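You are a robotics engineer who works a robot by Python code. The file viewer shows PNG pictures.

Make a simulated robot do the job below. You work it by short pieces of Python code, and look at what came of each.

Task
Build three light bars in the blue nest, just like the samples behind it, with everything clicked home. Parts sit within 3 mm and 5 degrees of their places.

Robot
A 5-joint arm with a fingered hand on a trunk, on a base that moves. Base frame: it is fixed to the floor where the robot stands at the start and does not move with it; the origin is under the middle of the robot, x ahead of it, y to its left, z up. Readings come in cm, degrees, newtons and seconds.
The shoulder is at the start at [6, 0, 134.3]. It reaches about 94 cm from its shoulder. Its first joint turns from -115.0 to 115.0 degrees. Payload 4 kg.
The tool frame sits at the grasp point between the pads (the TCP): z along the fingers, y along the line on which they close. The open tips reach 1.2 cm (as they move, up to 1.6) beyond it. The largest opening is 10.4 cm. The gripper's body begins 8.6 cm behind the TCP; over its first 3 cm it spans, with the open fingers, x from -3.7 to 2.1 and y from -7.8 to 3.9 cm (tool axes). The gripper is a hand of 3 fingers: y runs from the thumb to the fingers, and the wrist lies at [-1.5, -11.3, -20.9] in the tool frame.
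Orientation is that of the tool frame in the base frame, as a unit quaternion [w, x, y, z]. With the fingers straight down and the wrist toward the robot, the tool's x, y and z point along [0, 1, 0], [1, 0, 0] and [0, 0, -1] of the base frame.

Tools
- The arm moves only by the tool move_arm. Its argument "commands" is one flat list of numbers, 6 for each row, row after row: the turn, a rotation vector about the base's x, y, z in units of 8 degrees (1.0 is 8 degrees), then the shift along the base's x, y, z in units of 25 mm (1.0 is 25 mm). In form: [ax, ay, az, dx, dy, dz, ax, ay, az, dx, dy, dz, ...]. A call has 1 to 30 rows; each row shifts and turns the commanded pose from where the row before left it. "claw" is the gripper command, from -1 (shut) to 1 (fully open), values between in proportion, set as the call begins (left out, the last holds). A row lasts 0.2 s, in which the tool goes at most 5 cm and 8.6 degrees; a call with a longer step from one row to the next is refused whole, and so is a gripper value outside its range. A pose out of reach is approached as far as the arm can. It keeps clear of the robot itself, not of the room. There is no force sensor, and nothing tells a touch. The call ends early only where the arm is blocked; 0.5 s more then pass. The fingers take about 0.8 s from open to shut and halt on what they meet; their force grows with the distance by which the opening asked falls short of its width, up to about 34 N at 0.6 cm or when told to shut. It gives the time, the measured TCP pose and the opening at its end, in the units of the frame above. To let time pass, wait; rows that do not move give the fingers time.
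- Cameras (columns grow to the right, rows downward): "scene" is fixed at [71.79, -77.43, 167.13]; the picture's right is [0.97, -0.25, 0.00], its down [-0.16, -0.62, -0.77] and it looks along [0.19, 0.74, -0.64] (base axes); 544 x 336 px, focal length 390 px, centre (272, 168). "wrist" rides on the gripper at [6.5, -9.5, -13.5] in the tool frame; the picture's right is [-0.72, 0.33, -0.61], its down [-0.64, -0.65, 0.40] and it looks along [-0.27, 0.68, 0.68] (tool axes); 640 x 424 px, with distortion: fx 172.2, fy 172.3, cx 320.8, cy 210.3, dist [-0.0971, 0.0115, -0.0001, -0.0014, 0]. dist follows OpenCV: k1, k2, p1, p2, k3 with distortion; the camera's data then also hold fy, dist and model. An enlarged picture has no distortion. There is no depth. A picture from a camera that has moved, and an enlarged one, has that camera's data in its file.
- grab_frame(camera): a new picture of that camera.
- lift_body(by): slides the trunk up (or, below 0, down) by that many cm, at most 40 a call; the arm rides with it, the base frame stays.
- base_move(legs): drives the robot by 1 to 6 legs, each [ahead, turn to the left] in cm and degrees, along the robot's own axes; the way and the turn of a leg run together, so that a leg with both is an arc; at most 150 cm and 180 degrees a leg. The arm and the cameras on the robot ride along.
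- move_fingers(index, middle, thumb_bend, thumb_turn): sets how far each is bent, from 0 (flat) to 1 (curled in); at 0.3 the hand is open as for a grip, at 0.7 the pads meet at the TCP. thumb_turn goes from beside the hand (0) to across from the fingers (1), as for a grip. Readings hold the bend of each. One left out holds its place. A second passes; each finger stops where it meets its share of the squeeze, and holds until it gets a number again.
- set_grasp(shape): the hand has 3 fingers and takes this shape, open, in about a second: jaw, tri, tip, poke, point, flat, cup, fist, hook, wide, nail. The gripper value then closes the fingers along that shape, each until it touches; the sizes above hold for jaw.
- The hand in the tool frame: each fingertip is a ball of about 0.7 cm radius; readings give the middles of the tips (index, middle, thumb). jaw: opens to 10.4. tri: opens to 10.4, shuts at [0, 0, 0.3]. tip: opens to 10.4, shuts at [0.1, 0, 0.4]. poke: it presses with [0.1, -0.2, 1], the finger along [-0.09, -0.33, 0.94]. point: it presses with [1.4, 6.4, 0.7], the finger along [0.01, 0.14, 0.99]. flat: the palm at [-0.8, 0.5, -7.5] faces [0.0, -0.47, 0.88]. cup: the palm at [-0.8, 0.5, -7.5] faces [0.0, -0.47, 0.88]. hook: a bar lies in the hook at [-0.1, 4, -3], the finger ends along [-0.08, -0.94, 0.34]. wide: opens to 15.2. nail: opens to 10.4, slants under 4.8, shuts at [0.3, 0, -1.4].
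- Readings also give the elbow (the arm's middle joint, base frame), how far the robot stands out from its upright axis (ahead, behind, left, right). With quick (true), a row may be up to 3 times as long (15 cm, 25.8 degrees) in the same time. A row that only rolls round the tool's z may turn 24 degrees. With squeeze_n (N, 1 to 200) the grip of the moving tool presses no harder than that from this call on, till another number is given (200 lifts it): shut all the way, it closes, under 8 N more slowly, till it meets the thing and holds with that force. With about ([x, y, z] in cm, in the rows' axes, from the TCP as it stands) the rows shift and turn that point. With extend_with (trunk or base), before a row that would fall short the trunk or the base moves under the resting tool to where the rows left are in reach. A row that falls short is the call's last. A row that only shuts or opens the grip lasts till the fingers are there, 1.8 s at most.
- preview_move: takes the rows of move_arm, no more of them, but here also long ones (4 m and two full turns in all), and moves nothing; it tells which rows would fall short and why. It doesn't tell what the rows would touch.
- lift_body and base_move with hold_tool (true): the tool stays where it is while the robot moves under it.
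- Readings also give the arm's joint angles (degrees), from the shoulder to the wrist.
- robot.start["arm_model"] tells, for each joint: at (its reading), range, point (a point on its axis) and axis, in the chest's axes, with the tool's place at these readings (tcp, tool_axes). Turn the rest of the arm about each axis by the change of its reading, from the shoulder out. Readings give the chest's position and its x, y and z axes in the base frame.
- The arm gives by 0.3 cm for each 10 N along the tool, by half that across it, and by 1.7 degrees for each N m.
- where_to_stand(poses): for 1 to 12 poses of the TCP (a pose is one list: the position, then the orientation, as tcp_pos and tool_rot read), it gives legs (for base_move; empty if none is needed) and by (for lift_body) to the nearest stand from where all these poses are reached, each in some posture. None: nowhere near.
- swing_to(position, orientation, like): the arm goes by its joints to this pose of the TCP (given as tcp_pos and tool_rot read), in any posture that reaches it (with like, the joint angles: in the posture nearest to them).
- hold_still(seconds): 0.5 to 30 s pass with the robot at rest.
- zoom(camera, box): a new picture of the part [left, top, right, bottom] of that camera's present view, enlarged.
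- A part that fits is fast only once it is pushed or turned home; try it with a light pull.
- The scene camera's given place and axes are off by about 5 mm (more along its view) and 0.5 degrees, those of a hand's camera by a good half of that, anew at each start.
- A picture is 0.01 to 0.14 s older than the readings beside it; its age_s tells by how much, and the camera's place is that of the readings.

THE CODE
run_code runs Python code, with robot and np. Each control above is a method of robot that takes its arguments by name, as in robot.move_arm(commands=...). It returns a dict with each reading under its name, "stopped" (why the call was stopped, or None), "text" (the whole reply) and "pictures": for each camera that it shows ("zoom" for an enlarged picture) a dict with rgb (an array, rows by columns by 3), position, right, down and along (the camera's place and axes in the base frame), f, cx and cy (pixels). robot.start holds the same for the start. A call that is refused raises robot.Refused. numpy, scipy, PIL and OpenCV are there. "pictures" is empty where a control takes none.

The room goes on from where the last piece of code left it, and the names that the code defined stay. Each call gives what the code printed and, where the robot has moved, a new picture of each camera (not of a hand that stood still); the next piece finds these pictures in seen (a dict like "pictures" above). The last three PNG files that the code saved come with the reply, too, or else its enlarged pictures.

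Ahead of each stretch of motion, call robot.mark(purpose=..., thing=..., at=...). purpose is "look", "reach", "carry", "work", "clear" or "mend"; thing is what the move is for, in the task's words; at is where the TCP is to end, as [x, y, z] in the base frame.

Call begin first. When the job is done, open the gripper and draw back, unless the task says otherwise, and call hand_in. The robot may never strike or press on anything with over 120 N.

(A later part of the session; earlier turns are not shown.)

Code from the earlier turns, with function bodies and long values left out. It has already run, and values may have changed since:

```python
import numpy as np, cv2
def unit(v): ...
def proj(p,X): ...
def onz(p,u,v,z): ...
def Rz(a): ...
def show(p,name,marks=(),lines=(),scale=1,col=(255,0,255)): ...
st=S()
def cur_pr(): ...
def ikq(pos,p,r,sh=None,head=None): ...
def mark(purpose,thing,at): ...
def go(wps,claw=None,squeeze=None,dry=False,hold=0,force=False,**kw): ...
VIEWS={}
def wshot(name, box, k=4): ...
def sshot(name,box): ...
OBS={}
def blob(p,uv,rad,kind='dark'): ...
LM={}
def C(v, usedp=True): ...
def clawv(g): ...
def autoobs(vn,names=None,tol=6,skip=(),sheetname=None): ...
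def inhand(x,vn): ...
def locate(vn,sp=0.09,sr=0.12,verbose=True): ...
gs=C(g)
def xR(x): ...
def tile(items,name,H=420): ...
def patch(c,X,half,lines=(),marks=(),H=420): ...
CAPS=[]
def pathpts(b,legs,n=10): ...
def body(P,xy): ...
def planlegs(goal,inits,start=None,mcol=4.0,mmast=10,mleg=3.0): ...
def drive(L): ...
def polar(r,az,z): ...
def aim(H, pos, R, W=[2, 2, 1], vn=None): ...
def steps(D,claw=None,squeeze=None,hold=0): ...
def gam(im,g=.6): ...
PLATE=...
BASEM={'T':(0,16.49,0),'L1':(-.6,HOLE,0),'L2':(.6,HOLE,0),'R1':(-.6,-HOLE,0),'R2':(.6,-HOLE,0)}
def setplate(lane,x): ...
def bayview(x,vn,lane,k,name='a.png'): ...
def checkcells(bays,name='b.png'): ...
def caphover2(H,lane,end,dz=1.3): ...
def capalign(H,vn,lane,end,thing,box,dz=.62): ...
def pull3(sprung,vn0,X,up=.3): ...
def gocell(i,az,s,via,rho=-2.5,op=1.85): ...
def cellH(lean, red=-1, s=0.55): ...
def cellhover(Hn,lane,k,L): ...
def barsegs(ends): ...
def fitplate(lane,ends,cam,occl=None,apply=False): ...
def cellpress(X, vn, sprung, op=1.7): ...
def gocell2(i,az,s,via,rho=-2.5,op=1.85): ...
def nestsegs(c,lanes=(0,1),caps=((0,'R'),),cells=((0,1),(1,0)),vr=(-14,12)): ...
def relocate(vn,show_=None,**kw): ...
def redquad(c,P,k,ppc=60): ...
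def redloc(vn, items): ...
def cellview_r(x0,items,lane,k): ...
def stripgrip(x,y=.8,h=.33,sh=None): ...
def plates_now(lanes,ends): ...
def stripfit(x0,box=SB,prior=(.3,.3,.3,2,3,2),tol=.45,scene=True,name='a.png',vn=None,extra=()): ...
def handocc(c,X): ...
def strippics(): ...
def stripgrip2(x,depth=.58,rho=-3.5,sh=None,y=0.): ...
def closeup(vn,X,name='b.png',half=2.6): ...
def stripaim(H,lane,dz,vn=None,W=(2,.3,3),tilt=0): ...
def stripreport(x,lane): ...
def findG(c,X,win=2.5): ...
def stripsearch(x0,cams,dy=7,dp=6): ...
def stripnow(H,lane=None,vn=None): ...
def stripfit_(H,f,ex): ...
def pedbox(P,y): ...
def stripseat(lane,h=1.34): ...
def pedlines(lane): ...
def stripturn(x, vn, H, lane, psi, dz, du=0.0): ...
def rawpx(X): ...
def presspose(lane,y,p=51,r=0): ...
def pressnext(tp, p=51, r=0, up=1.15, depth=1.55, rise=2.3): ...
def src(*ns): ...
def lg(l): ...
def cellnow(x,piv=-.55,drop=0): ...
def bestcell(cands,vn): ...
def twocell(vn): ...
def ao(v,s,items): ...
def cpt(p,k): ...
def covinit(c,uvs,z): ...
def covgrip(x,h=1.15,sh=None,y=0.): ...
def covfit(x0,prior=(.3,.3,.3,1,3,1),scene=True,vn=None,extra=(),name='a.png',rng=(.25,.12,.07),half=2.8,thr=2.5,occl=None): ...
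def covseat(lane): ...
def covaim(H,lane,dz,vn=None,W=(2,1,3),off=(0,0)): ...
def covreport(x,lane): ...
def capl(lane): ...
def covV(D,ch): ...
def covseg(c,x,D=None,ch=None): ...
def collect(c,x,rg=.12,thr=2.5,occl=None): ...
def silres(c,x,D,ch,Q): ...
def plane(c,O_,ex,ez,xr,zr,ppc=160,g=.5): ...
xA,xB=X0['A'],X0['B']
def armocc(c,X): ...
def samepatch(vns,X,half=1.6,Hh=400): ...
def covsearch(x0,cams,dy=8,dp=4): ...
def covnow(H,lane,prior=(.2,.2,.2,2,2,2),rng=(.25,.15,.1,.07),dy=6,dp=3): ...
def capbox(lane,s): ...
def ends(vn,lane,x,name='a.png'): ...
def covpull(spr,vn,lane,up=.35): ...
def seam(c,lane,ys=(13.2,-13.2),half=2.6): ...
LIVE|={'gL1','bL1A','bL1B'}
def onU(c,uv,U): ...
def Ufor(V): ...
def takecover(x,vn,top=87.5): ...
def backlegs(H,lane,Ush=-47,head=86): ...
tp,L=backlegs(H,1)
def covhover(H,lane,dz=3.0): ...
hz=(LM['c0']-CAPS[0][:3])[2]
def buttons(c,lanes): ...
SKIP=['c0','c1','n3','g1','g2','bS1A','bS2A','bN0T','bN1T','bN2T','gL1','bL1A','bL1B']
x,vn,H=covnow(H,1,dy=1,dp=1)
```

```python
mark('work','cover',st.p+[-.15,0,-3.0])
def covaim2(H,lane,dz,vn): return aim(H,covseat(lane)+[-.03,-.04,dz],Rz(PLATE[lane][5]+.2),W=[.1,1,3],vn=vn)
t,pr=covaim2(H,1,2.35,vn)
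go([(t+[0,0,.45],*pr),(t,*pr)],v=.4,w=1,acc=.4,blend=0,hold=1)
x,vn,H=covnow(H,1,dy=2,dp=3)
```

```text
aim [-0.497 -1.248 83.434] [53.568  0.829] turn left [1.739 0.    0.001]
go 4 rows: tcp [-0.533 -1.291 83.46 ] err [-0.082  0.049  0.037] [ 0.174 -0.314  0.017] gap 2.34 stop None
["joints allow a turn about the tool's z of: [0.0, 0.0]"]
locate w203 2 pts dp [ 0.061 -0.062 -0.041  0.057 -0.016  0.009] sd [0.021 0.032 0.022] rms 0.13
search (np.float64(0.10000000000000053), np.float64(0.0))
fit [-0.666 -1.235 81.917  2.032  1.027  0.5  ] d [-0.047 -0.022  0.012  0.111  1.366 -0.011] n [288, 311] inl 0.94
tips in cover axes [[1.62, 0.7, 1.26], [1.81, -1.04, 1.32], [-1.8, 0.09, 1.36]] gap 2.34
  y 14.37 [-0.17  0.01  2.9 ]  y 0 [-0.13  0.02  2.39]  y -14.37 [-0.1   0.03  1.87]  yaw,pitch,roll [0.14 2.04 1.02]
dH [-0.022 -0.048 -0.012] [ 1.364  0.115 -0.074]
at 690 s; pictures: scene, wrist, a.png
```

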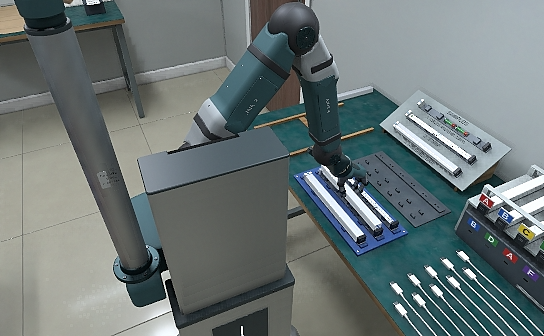

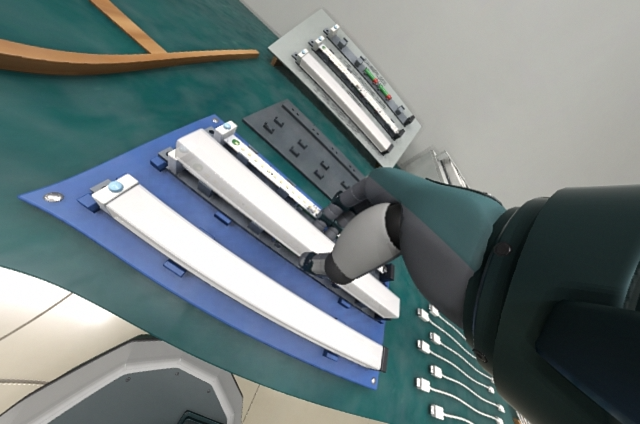

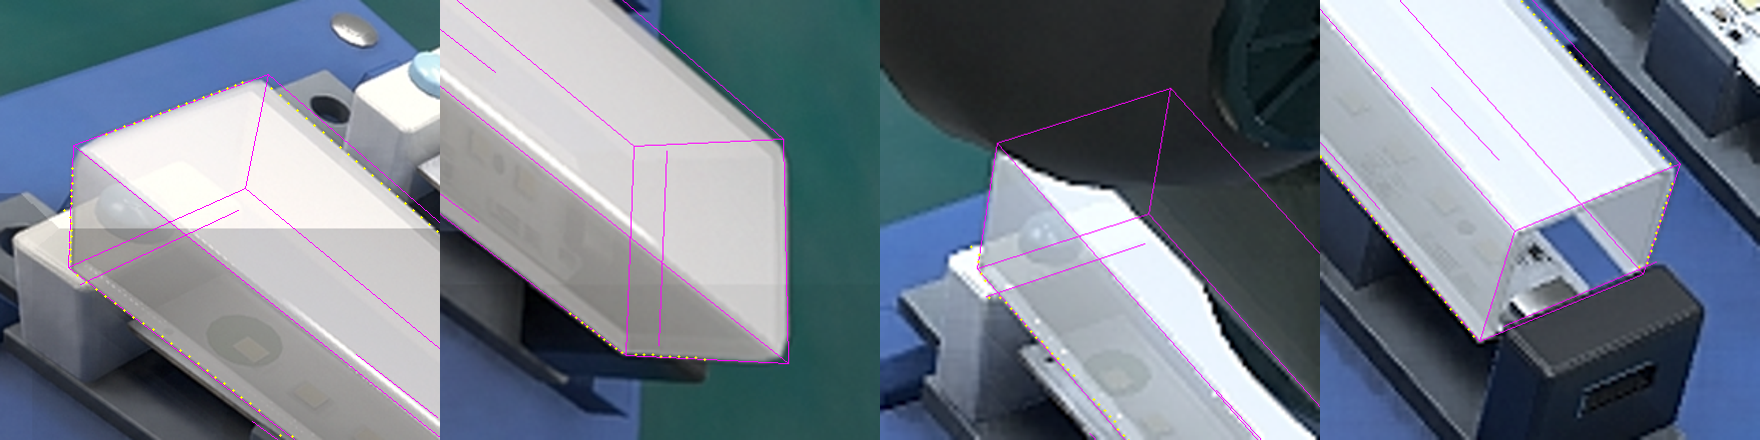

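```python
steps([(.08,-.07,-.08),(0,0,-.3),(0,0,-.35)],hold=1)
x,vn,H=covnow(H,1,dy=2,dp=3)
```

```text
steps: tcp [-0.423 -1.303 82.6  ] moved [ 0.11  -0.012 -0.86 ] asked [ 0.08 -0.07 -0.73] gap 2.34 None t 690.8
locate w204 2 pts dp [-0.067  0.032 -0.015  0.094  0.011  0.066] sd [0.021 0.031 0.021] rms 0.15
search (np.float64(0.10000000000000053), np.float64(0.5))
fit [-0.543 -1.331 81.141  2.302  1.205  0.352] d [-0.005  0.004  0.011 -0.154  0.172 -0.184] n [294, 306] inl 0.99
tips in cover axes [[1.62, 0.7, 1.25], [1.82, -1.04, 1.32], [-1.8, 0.09, 1.35]] gap 2.34
  y 14.37 [-0.01 -0.09  2.19]  y 0 [-0.01 -0.08  1.61]  y -14.37 [-0.01 -0.06  1.03]  yaw,pitch,roll [-0.01  2.31  1.2 ]
dH [ 0.014 -0.005 -0.011] [0.171 0.349 0.094]
at 691 s; pictures: scene, wrist, a.png
```

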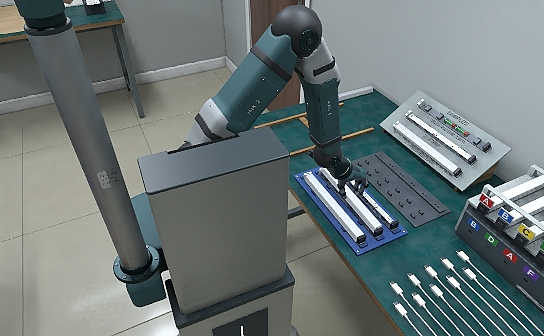

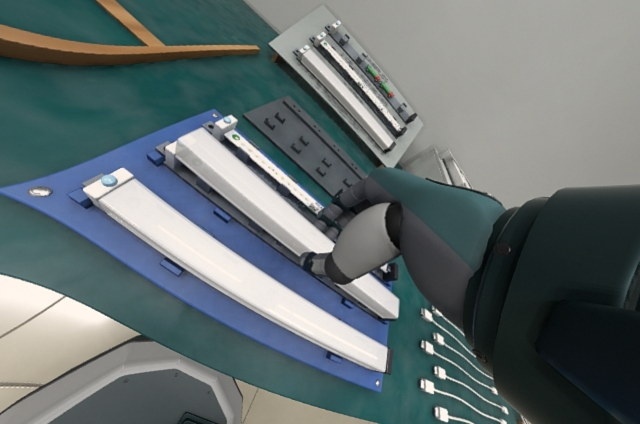

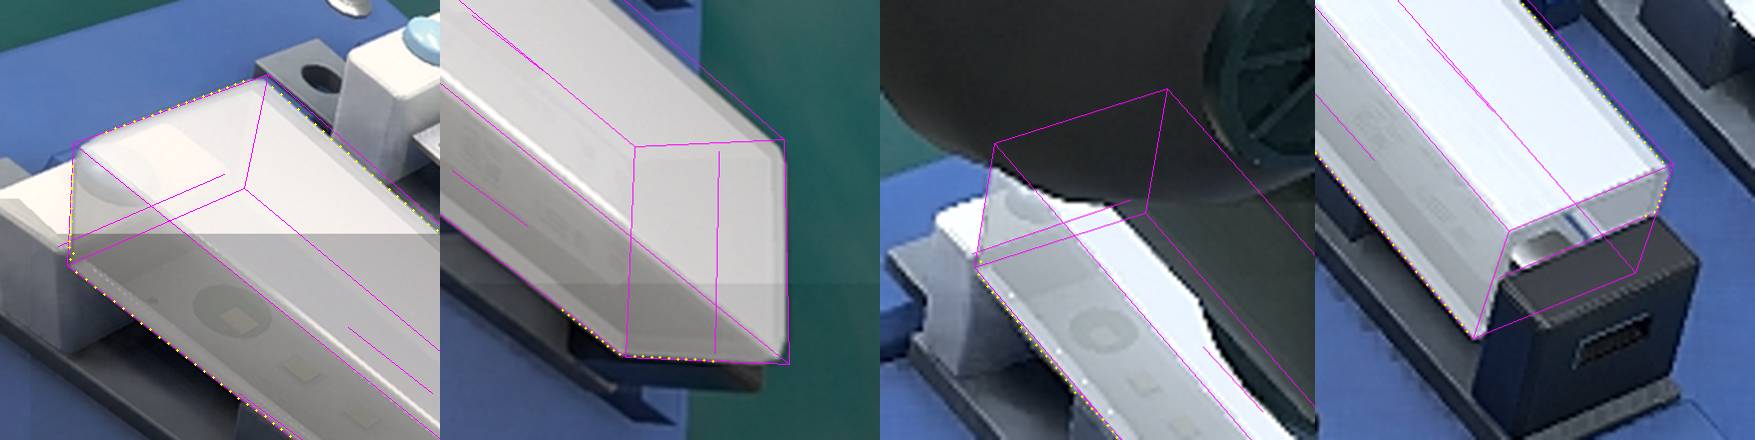

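```python
steps([(-.02,0,-.3),(0,0,-.35),(0,0,-.4),(0,0,-.3)],hold=1)
x,vn,H=covnow(H,1,dy=2,dp=3)
```

```text
steps: tcp [-0.344 -1.267 81.51 ] moved [ 0.078  0.035 -1.09 ] asked [-0.02  0.   -1.35] gap 2.29 None t 691.9
locate w205 2 pts dp [ 0.072 -0.031  0.048  0.008  0.054  0.062] sd [0.02  0.031 0.02 ] rms 0.08
search (np.float64(-0.24999999999999956), np.float64(-1.0))
fit [-0.559 -1.311 79.92   1.433  0.719  0.226] d [ 0.01  -0.013 -0.012  0.091 -0.456  0.084] n [293, 301] inl 0.99
tips in cover axes [[1.61, 0.71, 1.26], [1.81, -1.04, 1.24], [-1.8, 0.09, 1.37]] gap 2.29
  y 14.37 [ 0.   -0.06  0.75]  y 0 [-0.03 -0.06  0.39]  y -14.37 [-0.06 -0.05  0.03]  yaw,pitch,roll [-0.12  1.43  0.72]
dH [-0.033  0.01   0.012] [-0.45  -0.914  0.148]
at 692 s; pictures: scene, wrist, a.png
```

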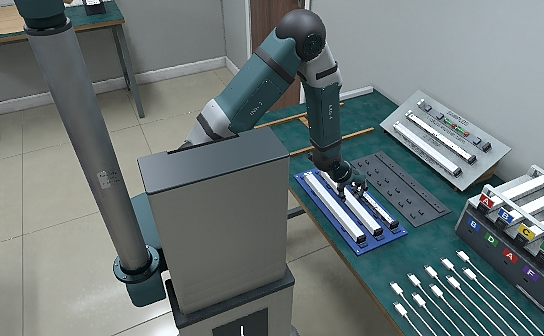

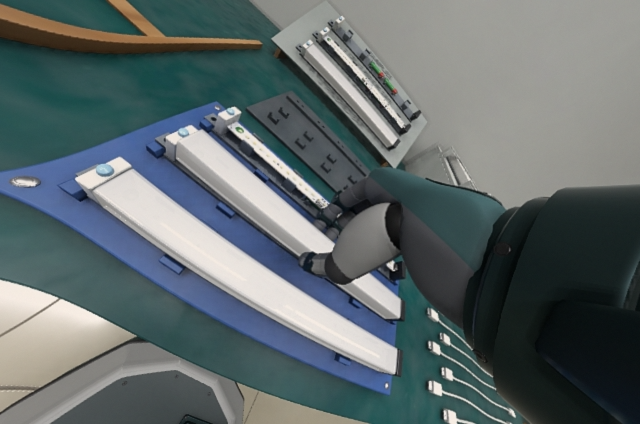

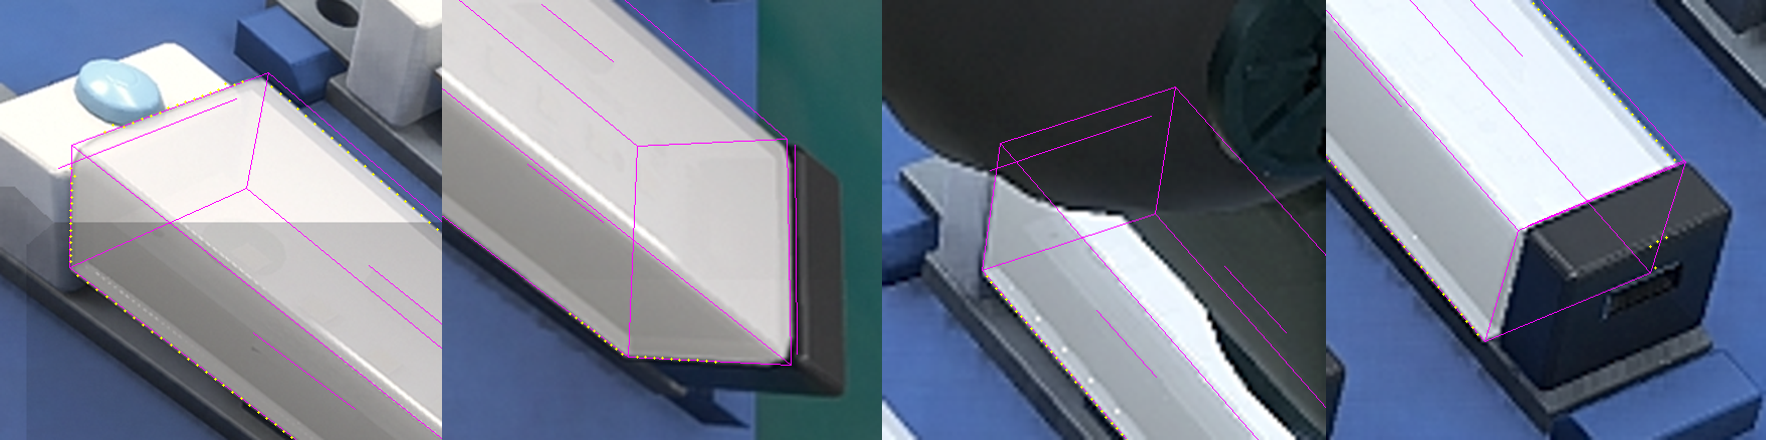

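```python
z0=st.p[2]
steps([(0,0,-.35),(0,0,-.4),(0,0,-.4),(0,0,-.35)],claw=-1,squeeze=28,hold=2); spr=st.p[2]-(z0-1.5); print('sprung',spr)
x,vn,H=covnow(H,1,dy=3,dp=3); wshot(vn+'e',[140,105,246,175],6)['pose']=vn
tile(seam(C(vn+'e'),1,(13.2,))+seam(C('s'+vn),1,(-13.2,)),'b.png',442)
```

```text
steps: tcp [-0.401 -1.195 80.95 ] moved [-0.057  0.073 -0.56 ] asked [ 0.   0.  -1.5] gap 2.2 None t 693.2
sprung 0.9399999999999977
locate w206 2 pts dp [-0.006  0.123 -0.093  0.056 -0.016  0.07 ] sd [0.02  0.032 0.019] rms 0.28
search (np.float64(-0.1999999999999993), np.float64(-2.0))
fit [-0.542 -1.332 79.609  0.282  0.244  0.458] d [ 0.001 -0.055  0.189  0.961 -0.013  0.318] n [285, 285] inl 0.99
tips in cover axes [[1.7, 0.66, 1.0], [1.66, -0.9, 1.08], [-1.74, 0.12, 1.13]] gap 2.2
  y 14.37 [-0.04 -0.08  0.15]  y 0 [-0.01 -0.08  0.08]  y -14.37 [ 0.02 -0.08  0.01]  yaw,pitch,roll [0.12 0.28 0.24]
dH [-0.092  0.001 -0.19 ] [-0.015 -1.039 -0.131]
at 693 s; pictures: scene, wrist, a.png, b.png
```

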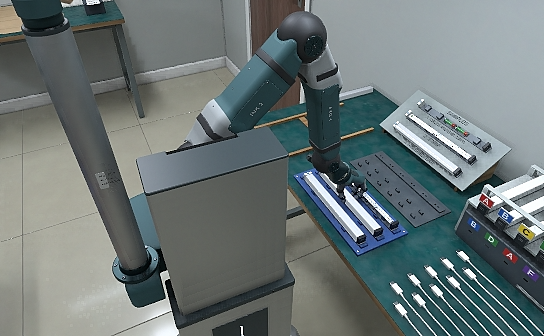

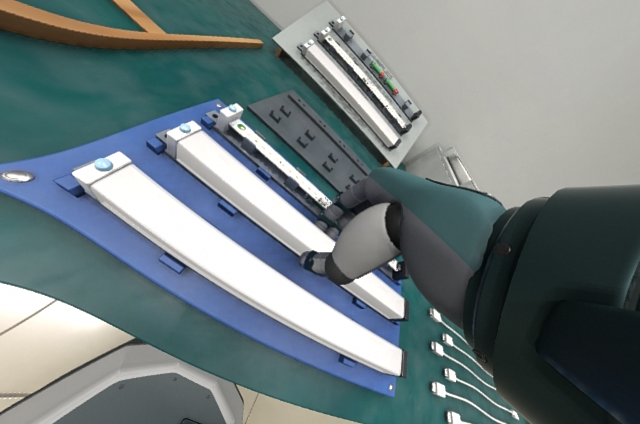

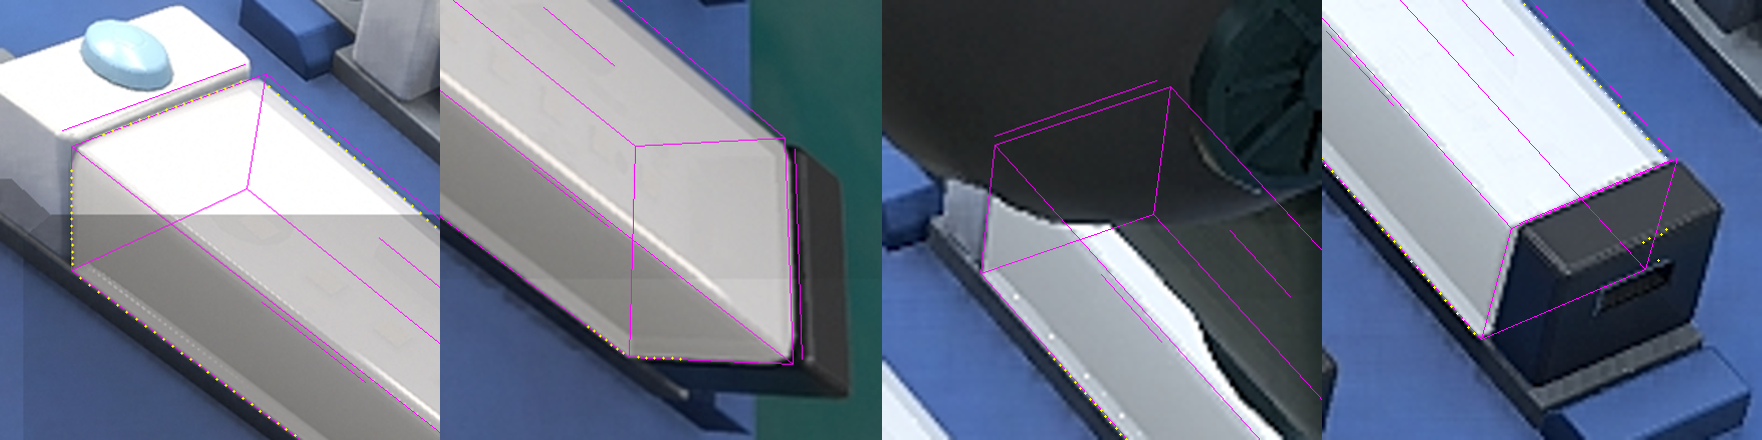

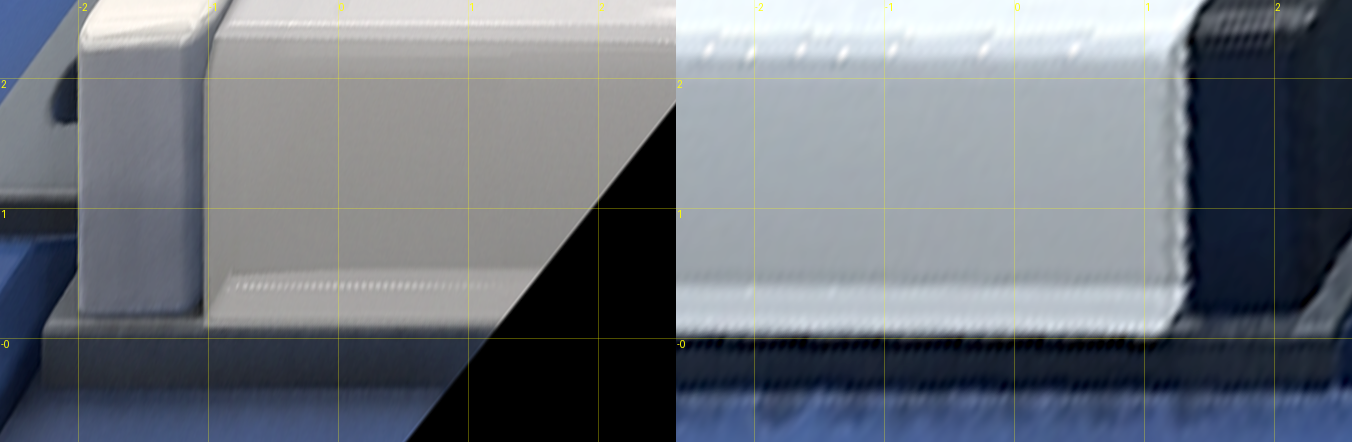

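```python
def covpull(spr,vn,lane,up=.45,box=(140,105,246,175)):
    P=PLATE[lane]; Rp=xR(P); XR=P[:3]+Rp@[0,-14.6,.7]; XL=P[:3]+Rp@[-.6,14.9,.7]
    steps([(0,0,spr*.5),(0,0,spr*.5),(0,0,up)],squeeze=14,claw=-1,hold=1)
    u,v=proj(gs,XR); s1=C(sshot('spt',[int(u)-44,int(v)-27,int(u)+44,int(v)+27])); wshot('pt',list(box),6)
    c0=C(vn+'e'); c1=dict(c0); c1['rgb']=VIEWS['pt']['rgb']
    tile([gam(patch(c_,XL,2.6,H=500),1.0) for c_ in(c0,c1)],'a.png',500); tile([gam(patch(c_,XR,2.6,H=500),.8) for c_ in(C('s'+vn),s1)],'b.png',500)
covpull(spr,vn,1,.45)
```

```text
steps: tcp [-0.384 -1.208 81.27 ] moved [ 0.018 -0.014  0.32 ] asked [0.   0.   1.39] gap 2.2 None t 694.5
at 694 s; pictures: scene, wrist, a.png, b.png
```

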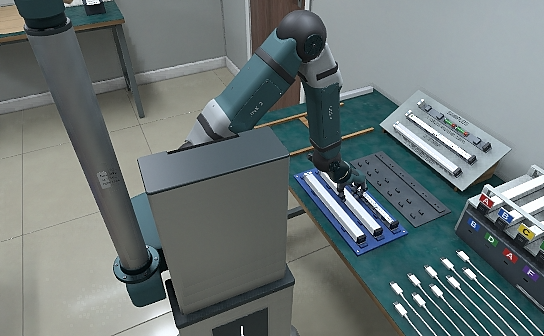

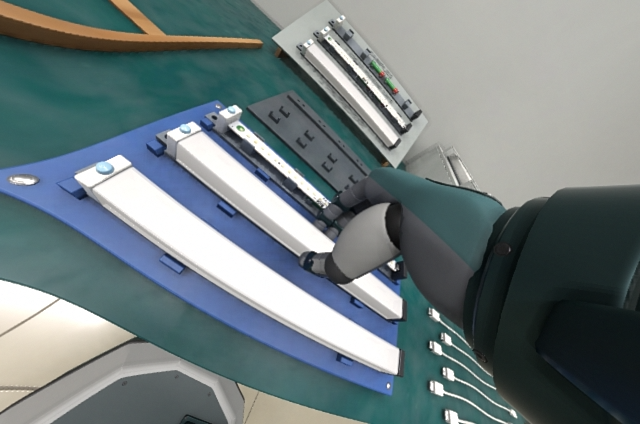

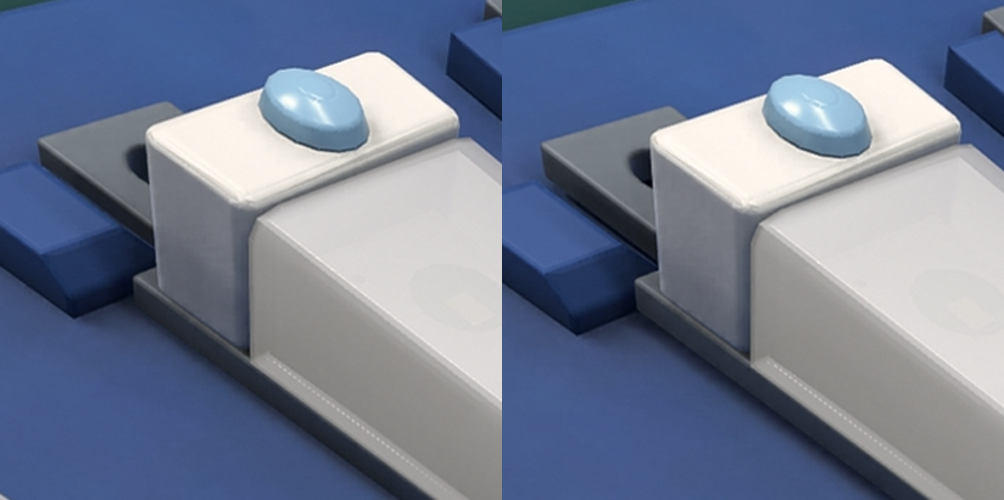

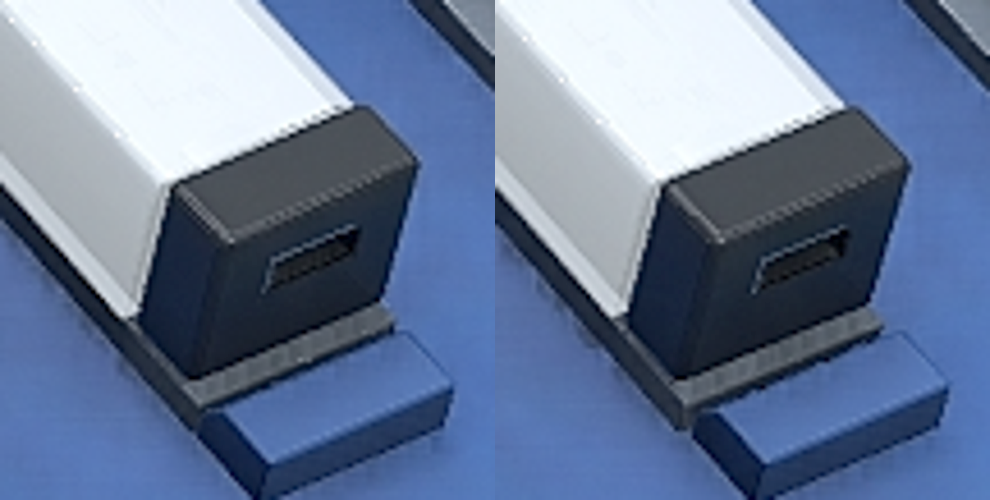

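```python
steps([(0,0,-.15),(0,0,-.13)],hold=1)
mark('clear','cover',st.p+[0,0,6])
steps([(0,0,0)],claw=clawv(3.5),squeeze=34,hold=1)
hd=-2; sh=np.array([21.5,98,st.sh[2]]); h=np.radians(hd); goal=np.array([sh[0]-6*np.cos(h),sh[1]-6*np.sin(h),hd])
L=planlegs(goal,[[(63,6),(53,-70),(34,-24)]],mcol=4.3,mmast=9,mleg=5)
tp,R,pr,th=covgrip(xA,sh=sh); print(tp,pr,th,ikq(tp,*pr,sh=sh,head=hd))
d=tp-sh; E=polar(np.linalg.norm(d[:2]),np.degrees(np.arctan2(d[1],d[0]))-hd+st.base[2],87.5); print(E)
P=pathpts(st.base,L,5); rel_=Rz(-st.base[2])@(np.r_[E[:2]-st.base[:2],0]); print(body(P,rel_[:2]).round(0).tolist())
p0,r0=cur_pr()
go([(st.p+[0,0,1.5],p0,r0,1.2),(st.p+[0,0,5],p0,r0),(E,*pr)],v=4.5,w=8.3,blend=2.5,acc=1.2,claw=clawv(3.5))
mark('reach','cover',tp)
drive(L)
c=C(sshot('sp',[290,150,420,260])); gam(show(c,None,scale=1.4),.9).save('a.png'); print(plates_now((0,1,2),{0:'RL',1:'RL',2:'RL'})); tile(seam(C('sp'),1),'b.png',442)
```

```text
steps: tcp [-0.454 -1.102 81.08 ] moved [-0.071  0.106 -0.19 ] asked [ 0.    0.   -0.28] gap 2.09 None t 695.2
steps: tcp [-0.421 -1.242 80.95 ] moved [ 0.033 -0.139 -0.13 ] asked [0 0 0] gap 3.52 None t 696.4
legs [[58.61, 8.65], [53.09, -74.17], [38.59, -24.21]] cost 9.6 margins [np.float64(17.7), np.float64(53.4), np.float64(5.0)]
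[36.203 54.454 79.618] [51.385 19.341] -11.934901618058348 (array([ 72.583,  42.982, 130.83 , -32.427,  19.341]), np.float64(35.696659015750505))
[-1.834 10.984 87.5  ]
[[-2.0, 11.0], [-2.0, 24.0], [-3.0, 37.0], [-4.0, 50.0], [-6.0, 63.0], [-8.0, 76.0], [-2.0, 75.0], [4.0, 73.0], [8.0, 70.0], [12.0, 66.0], [15.0, 60.0], [19.0, 60.0], [23.0, 59.0], [28.0, 58.0], [32.0, 57.0], [36.0, 55.0]]
go 8 rows: tcp [-1.72  10.917 87.5  ] err [ 0.114 -0.067 -0.   ] [-0.033  0.001 -0.145] gap 3.52 stop None
["joints allow a turn about the tool's z of: [0.0, 0.0]"]
drive: base [15.284 97.371 -2.77 ] err [-0.218 -0.834 -0.77 ] sh [ 21.514  97.138 112.451] t 707.6 None ['cut short: leg 2']
0 [ 0.    -0.001 -0.     0.     0.    -0.005]
1 [ 0.004  0.004  0.     0.    -0.    -0.291]
2 [-0.027 -0.011 -0.     0.     0.    -0.012]
{0: array([-6.373, -1.231, 79.523,  0.   , -0.   ,  0.266]), 1: array([-0.53 , -1.25 , 79.532,  0.   ,  0.   ,  0.047]), 2: array([ 5.227, -1.139, 79.53 ,  0.   ,  0.   ,  0.464])}
at 708 s; pictures: scene, wrist, a.png, b.png
```

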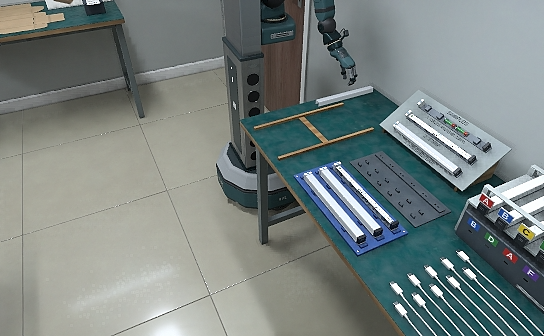

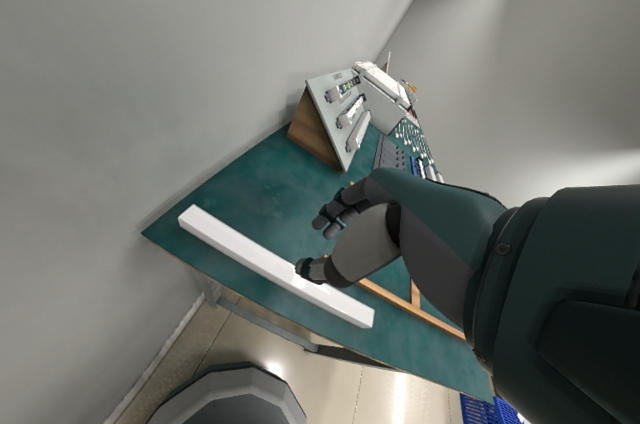

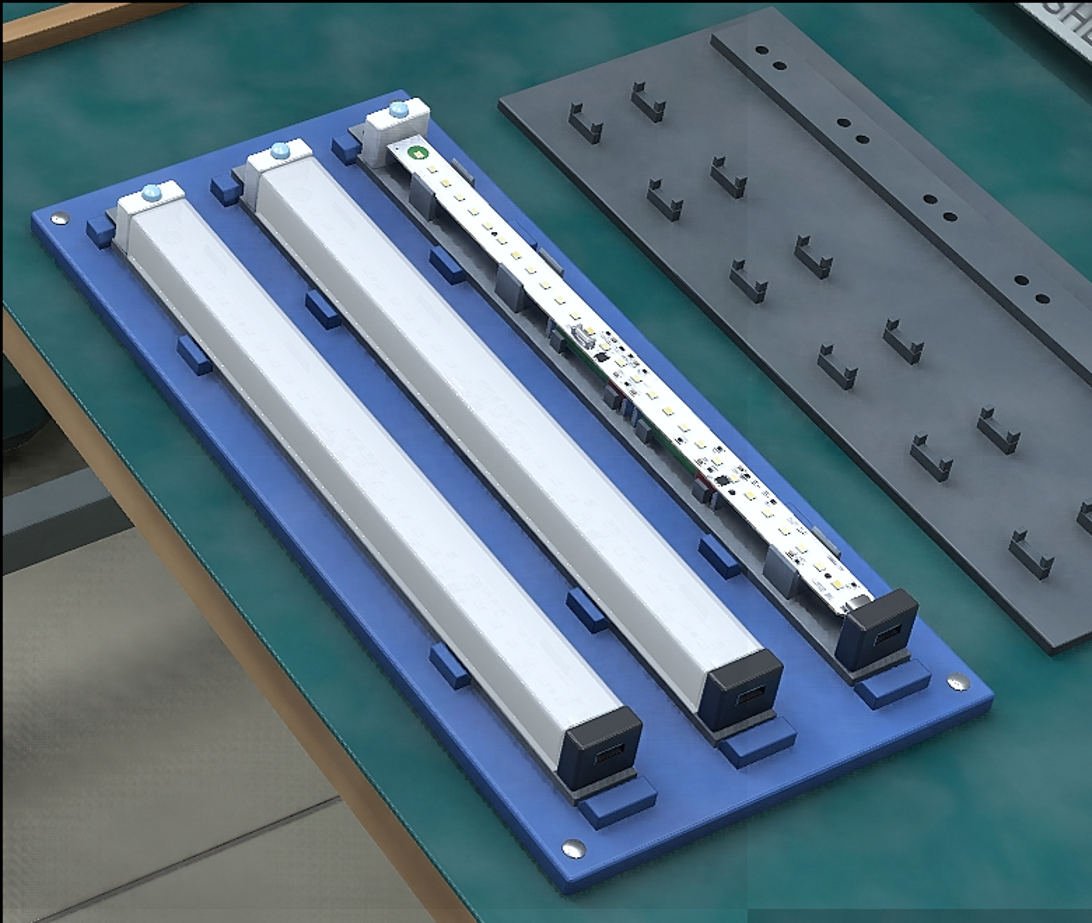

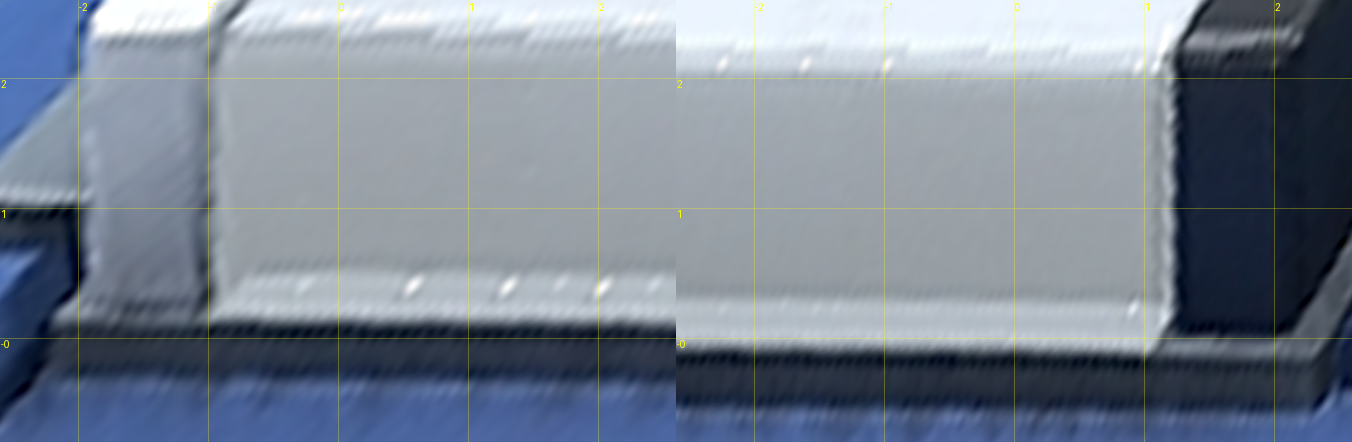

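```python
for l,xx in plates_now((1,2),{1:'RL',2:'RL'}).items(): setplate(l,xx)
tp,R,pr,th=covgrip(xA); print(tp,pr,th)
go([(tp+[0,0,5],*pr),(tp+[0,0,3.0],*pr,1.2)],claw=clawv(4.0),squeeze=34,v=2.2,blend=1,hold=1)
SKIP=['n1','n2','n3','n4','g0','g1','g2','c0','c1','bN0T','bN1T','bN2T','bS1A','bS2A','gL1','bL1A','bL1B']; CB=(100,60,440,380)
x,vn=covfit(xA,prior=(.3,.3,.05,.05,.05,.5),scene=False,rng=(.3,.15,.07)); print(x-xA)
```

```text
1 [ 0.004  0.004  0.     0.    -0.    -0.291]
2 [-0.026 -0.011 -0.     0.     0.    -0.01 ]
[36.202 54.454 79.618] [51.329 19.664] -12.144226030558377
go 4 rows: tcp [36.175 54.481 82.54 ] err [-0.027  0.027 -0.078] [0.054 0.023 0.088] gap 3.92 stop None
["joints allow a turn about the tool's z of: [0.0, 0.0]"]
locate w207 0 pts dp [-0.013  0.077 -0.09  -0.002 -0.027  0.022] sd [0.06 0.06 0.06] rms None
fit [ 36.135  54.447  78.133   0.107  -0.089 -90.002] d [-0.023 -0.057  0.032  0.011 -0.125 -0.078] n [479] inl 0.98
tips in cover axes [[2.8, 0.75, 4.26], [2.72, -1.01, 3.99], [-2.78, 0.22, 4.13]] gap 3.92
[-0.023 -0.057  0.032  0.107 -0.089 -0.078]
at 709 s; pictures: scene, wrist, a.png
```

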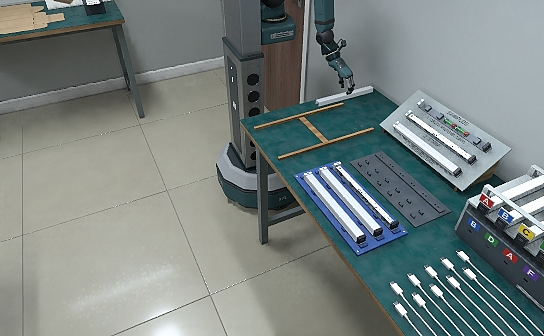

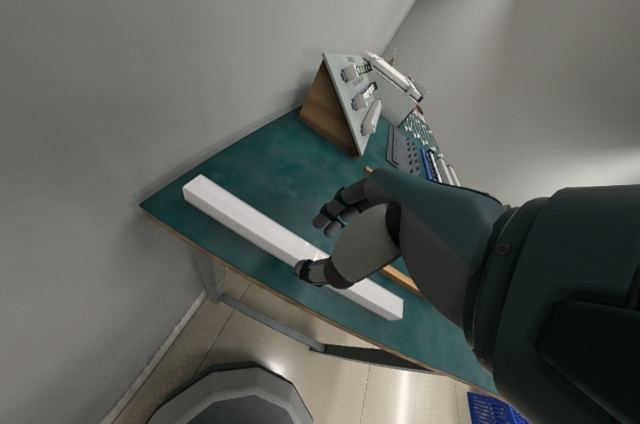

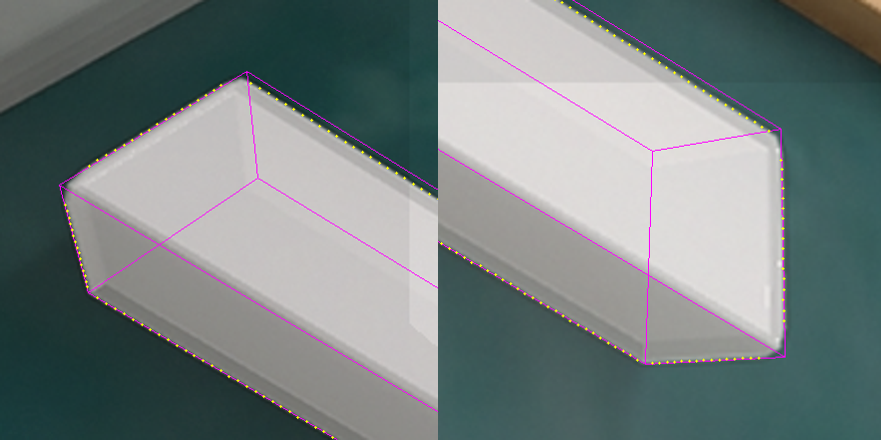

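```python
x,vn,H=takecover(x,vn)
tp,L=backlegs(H,2,Ush=-45,head=88)
P=pathpts(st.base,L,12)
for e in(14.3,-14.3):
    for s_ in(1.3,-1.3):
        Xe=x[:3]+xR(x)@[s_,e,0]; rel_=Rz(-st.base[2])@(np.r_[Xe[:2]-st.base[:2],0]); print(body(P,rel_[:2])[:,0].max().round(1),end=' ')
```

```text
[-0.01  -0.007 -2.98 ]
steps: tcp [36.249 54.751 79.62 ] moved [ 0.074  0.271 -2.92 ] asked [-0.01  -0.007 -2.98 ] gap 3.92 None t 710.0
[[2.53, 0.82, 1.34], [2.45, -0.94, 1.07], [-3.05, 0.28, 1.21]]
grip: tcp [36.236 54.734 79.63 ] gap 2.29 tips [[0.65, 1.8, 0.48], [-1.07, 1.87, 0.46], [-0.03, -1.77, 0.3]] None t 711.3
steps: tcp [36.128 54.602 87.52 ] moved [-0.108 -0.131  7.89 ] asked [0.   0.   7.87] gap 2.2 None t 712.9
locate w208 0 pts dp [ 0.027  0.092  0.054  0.011 -0.002 -0.013] sd [0.06 0.06 0.06] rms None
search (np.float64(0.20000000000000107), np.float64(-1.0))
fit [ 35.99   54.528  85.868   0.881   1.2   -89.024] d [-0.047 -0.033 -0.081  1.295 -0.827  0.578] n [458] inl 0.97
tips in cover axes [[1.68, 0.83, 1.39], [1.76, -0.98, 1.13], [-1.78, 0.16, 1.26]] gap 2.2
[-0.444 -0.017  1.539] [-0.362 -0.05   1.474] [ 1.421 -0.167 -0.503]
[ 5.209 -1.034 81.128] [-45.209 -23.248  88.   ] [-45.    -17.251 112.45 ] [50.043 19.414] (array([ 72.926,  44.458, 119.636, -24.051,  19.414]), np.float64(41.372256820354934))
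legs [[-35.63, 21.66], [-55.88, 77.04], [-72.14, -7.93]] cost 10.2 margins [np.float64(17.6), np.float64(39.7), np.float64(5.0)]
[[36.0, 55.0], [32.0, 56.0], [28.0, 58.0], [24.0, 59.0], [20.0, 60.0], [15.0, 60.0], [13.0, 66.0], [9.0, 70.0], [3.0, 74.0], [-2.0, 76.0], [-9.0, 76.0], [-7.0, 60.0], [-5.0, 45.0], [-4.0, 29.0], [-3.0, 14.0], [-3.0, -2.0]]
50.3 50.3 21.7 21.7
at 713 s; pictures: scene, wrist, a.png
```

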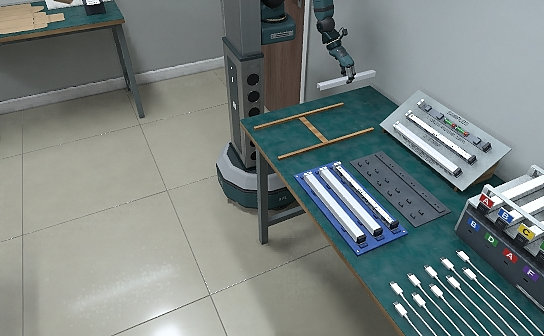

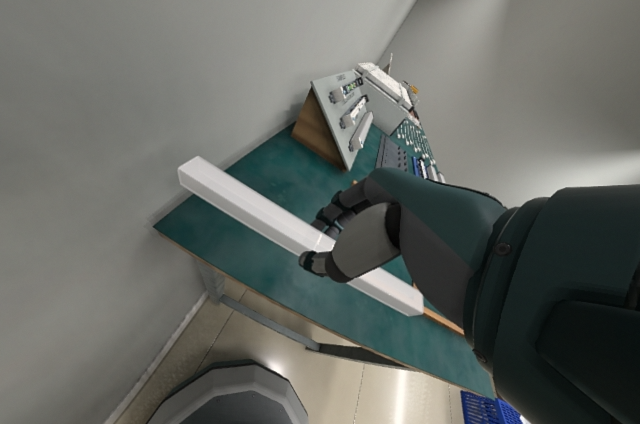

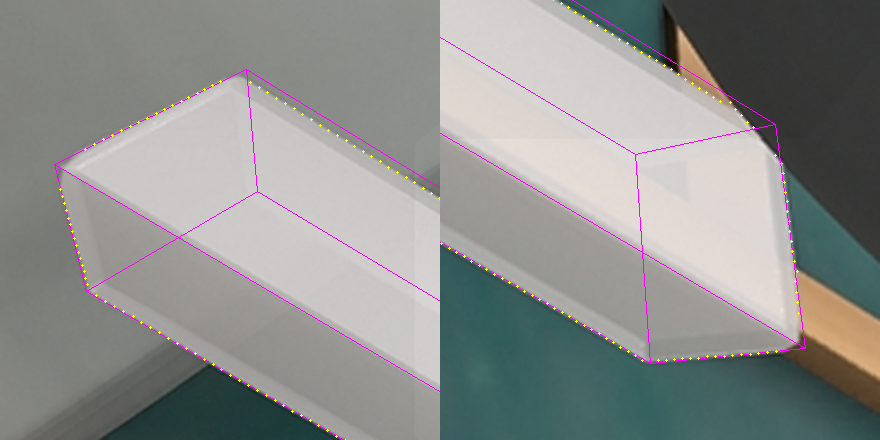

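```python
mark('carry','cover',tp)
drive(L)
SKIP=['c0','c1','g1','g2','bS1A','bS2A','bN0T','bN1T','bN2T','gL1','bL1A','bL1B','n3']; CB=(30,60,470,420)
covhover(H,2)
x,vn,H=covnow(H,2,dy=4,dp=3); print([(n,(proj(C(vn),LM[n])-uv).round(2)) for (v,n),(uv,s) in OBS.items() if v==vn])
```

```text
drive: base [-42.643 -25.437  89.23 ] err [ 2.561 -2.189  1.23 ] sh [-42.478 -19.377 112.329] t 722.5 None ['cut short: leg 2']
aim [ 5.211 -1.141 84.131] [49.436 22.983] turn left [2.389 0.073 0.02 ]
go 5 rows: tcp [ 5.219 -1.132 84.22 ] err [0.008 0.009 0.089] [-0.041  0.205 -0.073] gap 2.22 stop None
["joints allow a turn about the tool's z of: [0.0, 0.0]"]
locate w209 0 pts dp [ 0.037  0.039  0.019 -0.005 -0.008  0.007] sd [0.06 0.06 0.06] rms None
search (np.float64(-0.8499999999999992), np.float64(-1.0))
fit [ 5.278 -1.133 82.521  1.138 -0.463 -0.297] d [ 0.085  0.096 -0.078 -0.216 -0.76   0.141] n [269, 322] inl 0.98
tips in cover axes [[1.61, 0.66, 1.5], [1.7, -0.9, 1.18], [-1.84, 0.17, 1.44]] gap 2.22
  y 14.37 [0.24 0.   3.28]  y 0 [0.05 0.01 2.99]  y -14.37 [-0.14  0.01  2.71]  yaw,pitch,roll [-0.76  1.14 -0.46]
dH [0.055 0.083 0.097] [-0.887 -1.221  0.48 ]
[]
at 724 s; pictures: scene, wrist, a.png
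```

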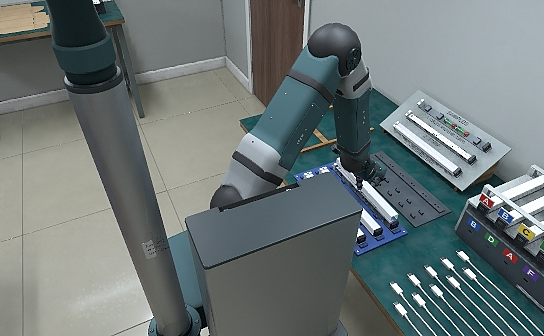

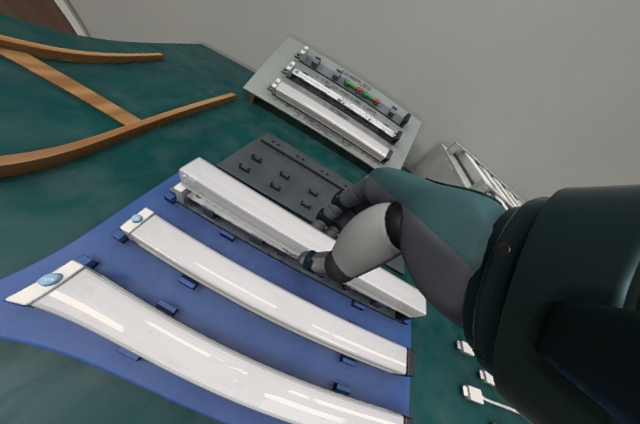

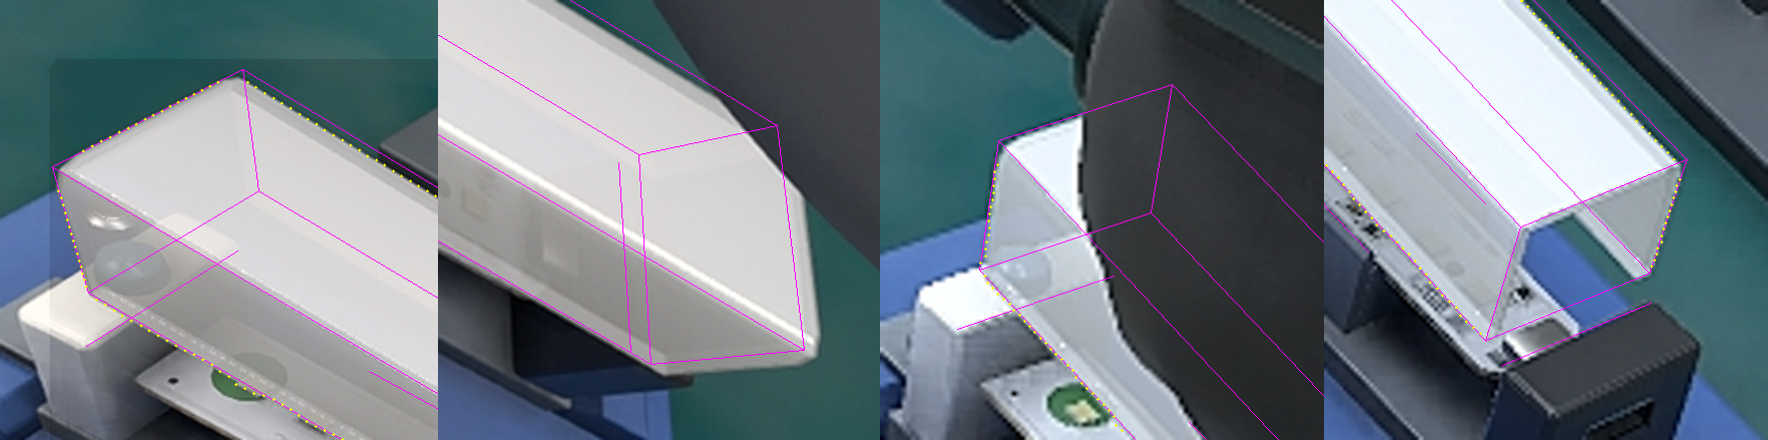

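```python
c=C('sp'); sp_=np.linalg.norm(BASEM['L1'][:2]-np.array(BASEM['L2'][:2])) if isinstance(BASEM['L1'],np.ndarray) else np.linalg.norm(np.array(BASEM['L1'])-np.array(BASEM['L2']))
for i in range(4):
    for s_ in(-1,1):
        X=CAPS[i][:3]+[0,s_*sp_/2,0]; pp=c['f']/((X-c['position'])@c['along']); r=blob(c,proj(c,X),pp*.25)
        if r is not None:
            Y=onz(c,*r,79.40); n='bH%d%s'%(i,'ab'[s_>0]); LM[n]=Y; LIVE.add(n); print(n,(Y-X).round(2),end=' ')
print(autoobs(vn,[n for n in LIVE if n.startswith('bH')],tol=8)); locate(vn)
def armocc2(c,X):
    if c['cam']=='wrist' and (c['tR'].T@(X-c['tp']))[0]<-9: return False
    return armocc(c,X)
x,_=covfit(x,vn=vn,prior=(.2,.2,.2,2,2,2),extra=capl(2),rng=(.3,.2,.1,.07),occl=armocc2); covreport(x,2); H=inhand(x,vn)
```

```text
bH0a [-0.08 -0.08 -0.  ] bH0b [-0.09 -0.09 -0.  ] bH1a [-0.1  -0.09 -0.  ] bH1b [-0.1  -0.09 -0.  ] bH2a [-0.09 -0.08 -0.  ] bH2b [-0.09 -0.08 -0.  ] bH3a [-0.05 -0.04 -0.  ] bH3b [-0.06 -0.04 -0.  ] ['bH1b', 'bH1a', 'bH0a', 'bH2b', 'bH3b', 'bH2a', 'bH0b']
locate w209 7 pts dp [ 0.011 -0.072  0.068 -0.023 -0.037 -0.037] sd [0.037 0.03  0.035] rms 0.34
fit [ 5.181 -1.267 82.673  0.749 -0.913 -0.629] d [-0.097 -0.135  0.152 -0.389 -0.446 -0.337] n [377, 319] inl 0.95
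tips in cover axes [[1.69, 0.68, 1.39], [1.78, -0.88, 1.06], [-1.76, 0.17, 1.35]] gap 2.22
  y 14.37 [ 0.23 -0.13  3.33]  y 0 [-0.05 -0.13  3.14]  y -14.37 [-0.32 -0.12  2.95]  yaw,pitch,roll [-1.09  0.75 -0.91]
at 724 s; pictures: a.png
```

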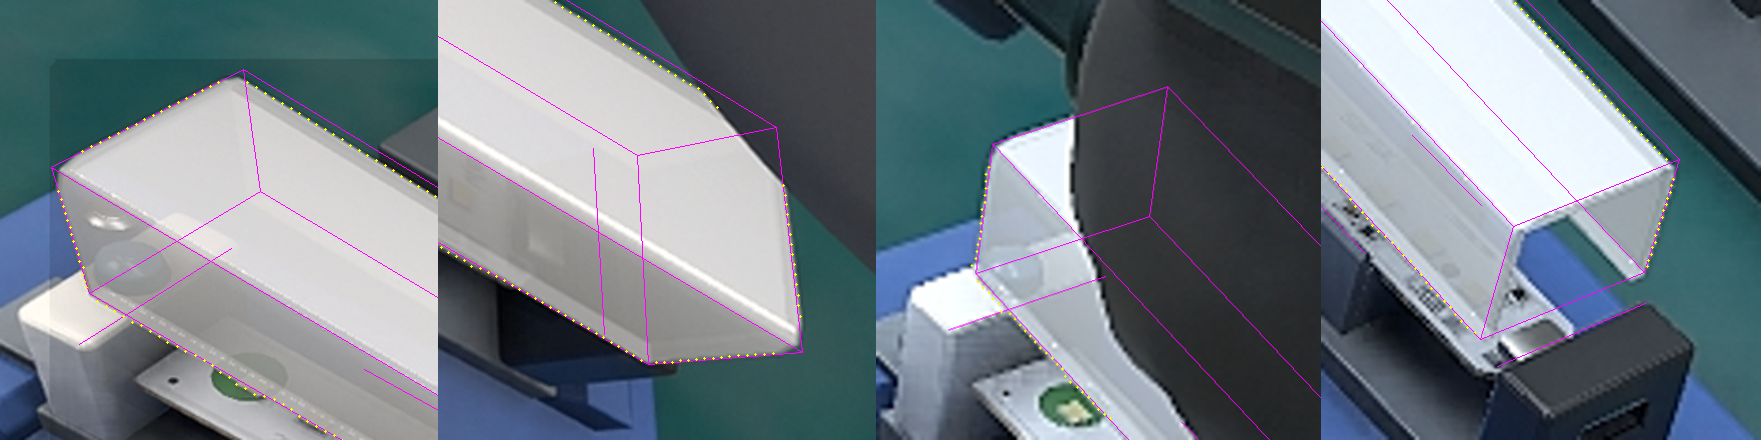

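```python
o_=C('sp')['position']
for n in [k for k in LIVE if k.startswith('bH')]: d=LM[n]-o_; LM[n]=o_+d*(79.30-o_[2])/d[2]
locate(vn)
x,_=covfit(x,vn=vn,prior=(.2,.2,.2,2,2,2),extra=capl(2),rng=(.2,.1,.07),occl=armocc2); covreport(x,2); H=inhand(x,vn)
armocc0=armocc
def armocc(c,X):
    if c['cam']=='wrist' and (c['tR'].T@(X-c['tp']))[0]<-9: return False
    return armocc0(c,X)
```

```text
locate w209 7 pts dp [ 0.041 -0.004  0.024 -0.023 -0.012 -0.018] sd [0.036 0.028 0.034] rms 0.23
fit [ 5.209 -1.22  82.633  0.835 -0.936 -0.549] d [ 0.028  0.047 -0.04   0.086 -0.025  0.08 ] n [375, 320] inl 0.94
tips in cover axes [[1.69, 0.7, 1.38], [1.79, -0.86, 1.06], [-1.76, 0.2, 1.34]] gap 2.22
  y 14.37 [ 0.23 -0.09  3.31]  y 0 [-0.02 -0.08  3.1 ]  y -14.37 [-0.27 -0.08  2.89]  yaw,pitch,roll [-1.01  0.84 -0.93]
at 724 s; pictures: a.png
```

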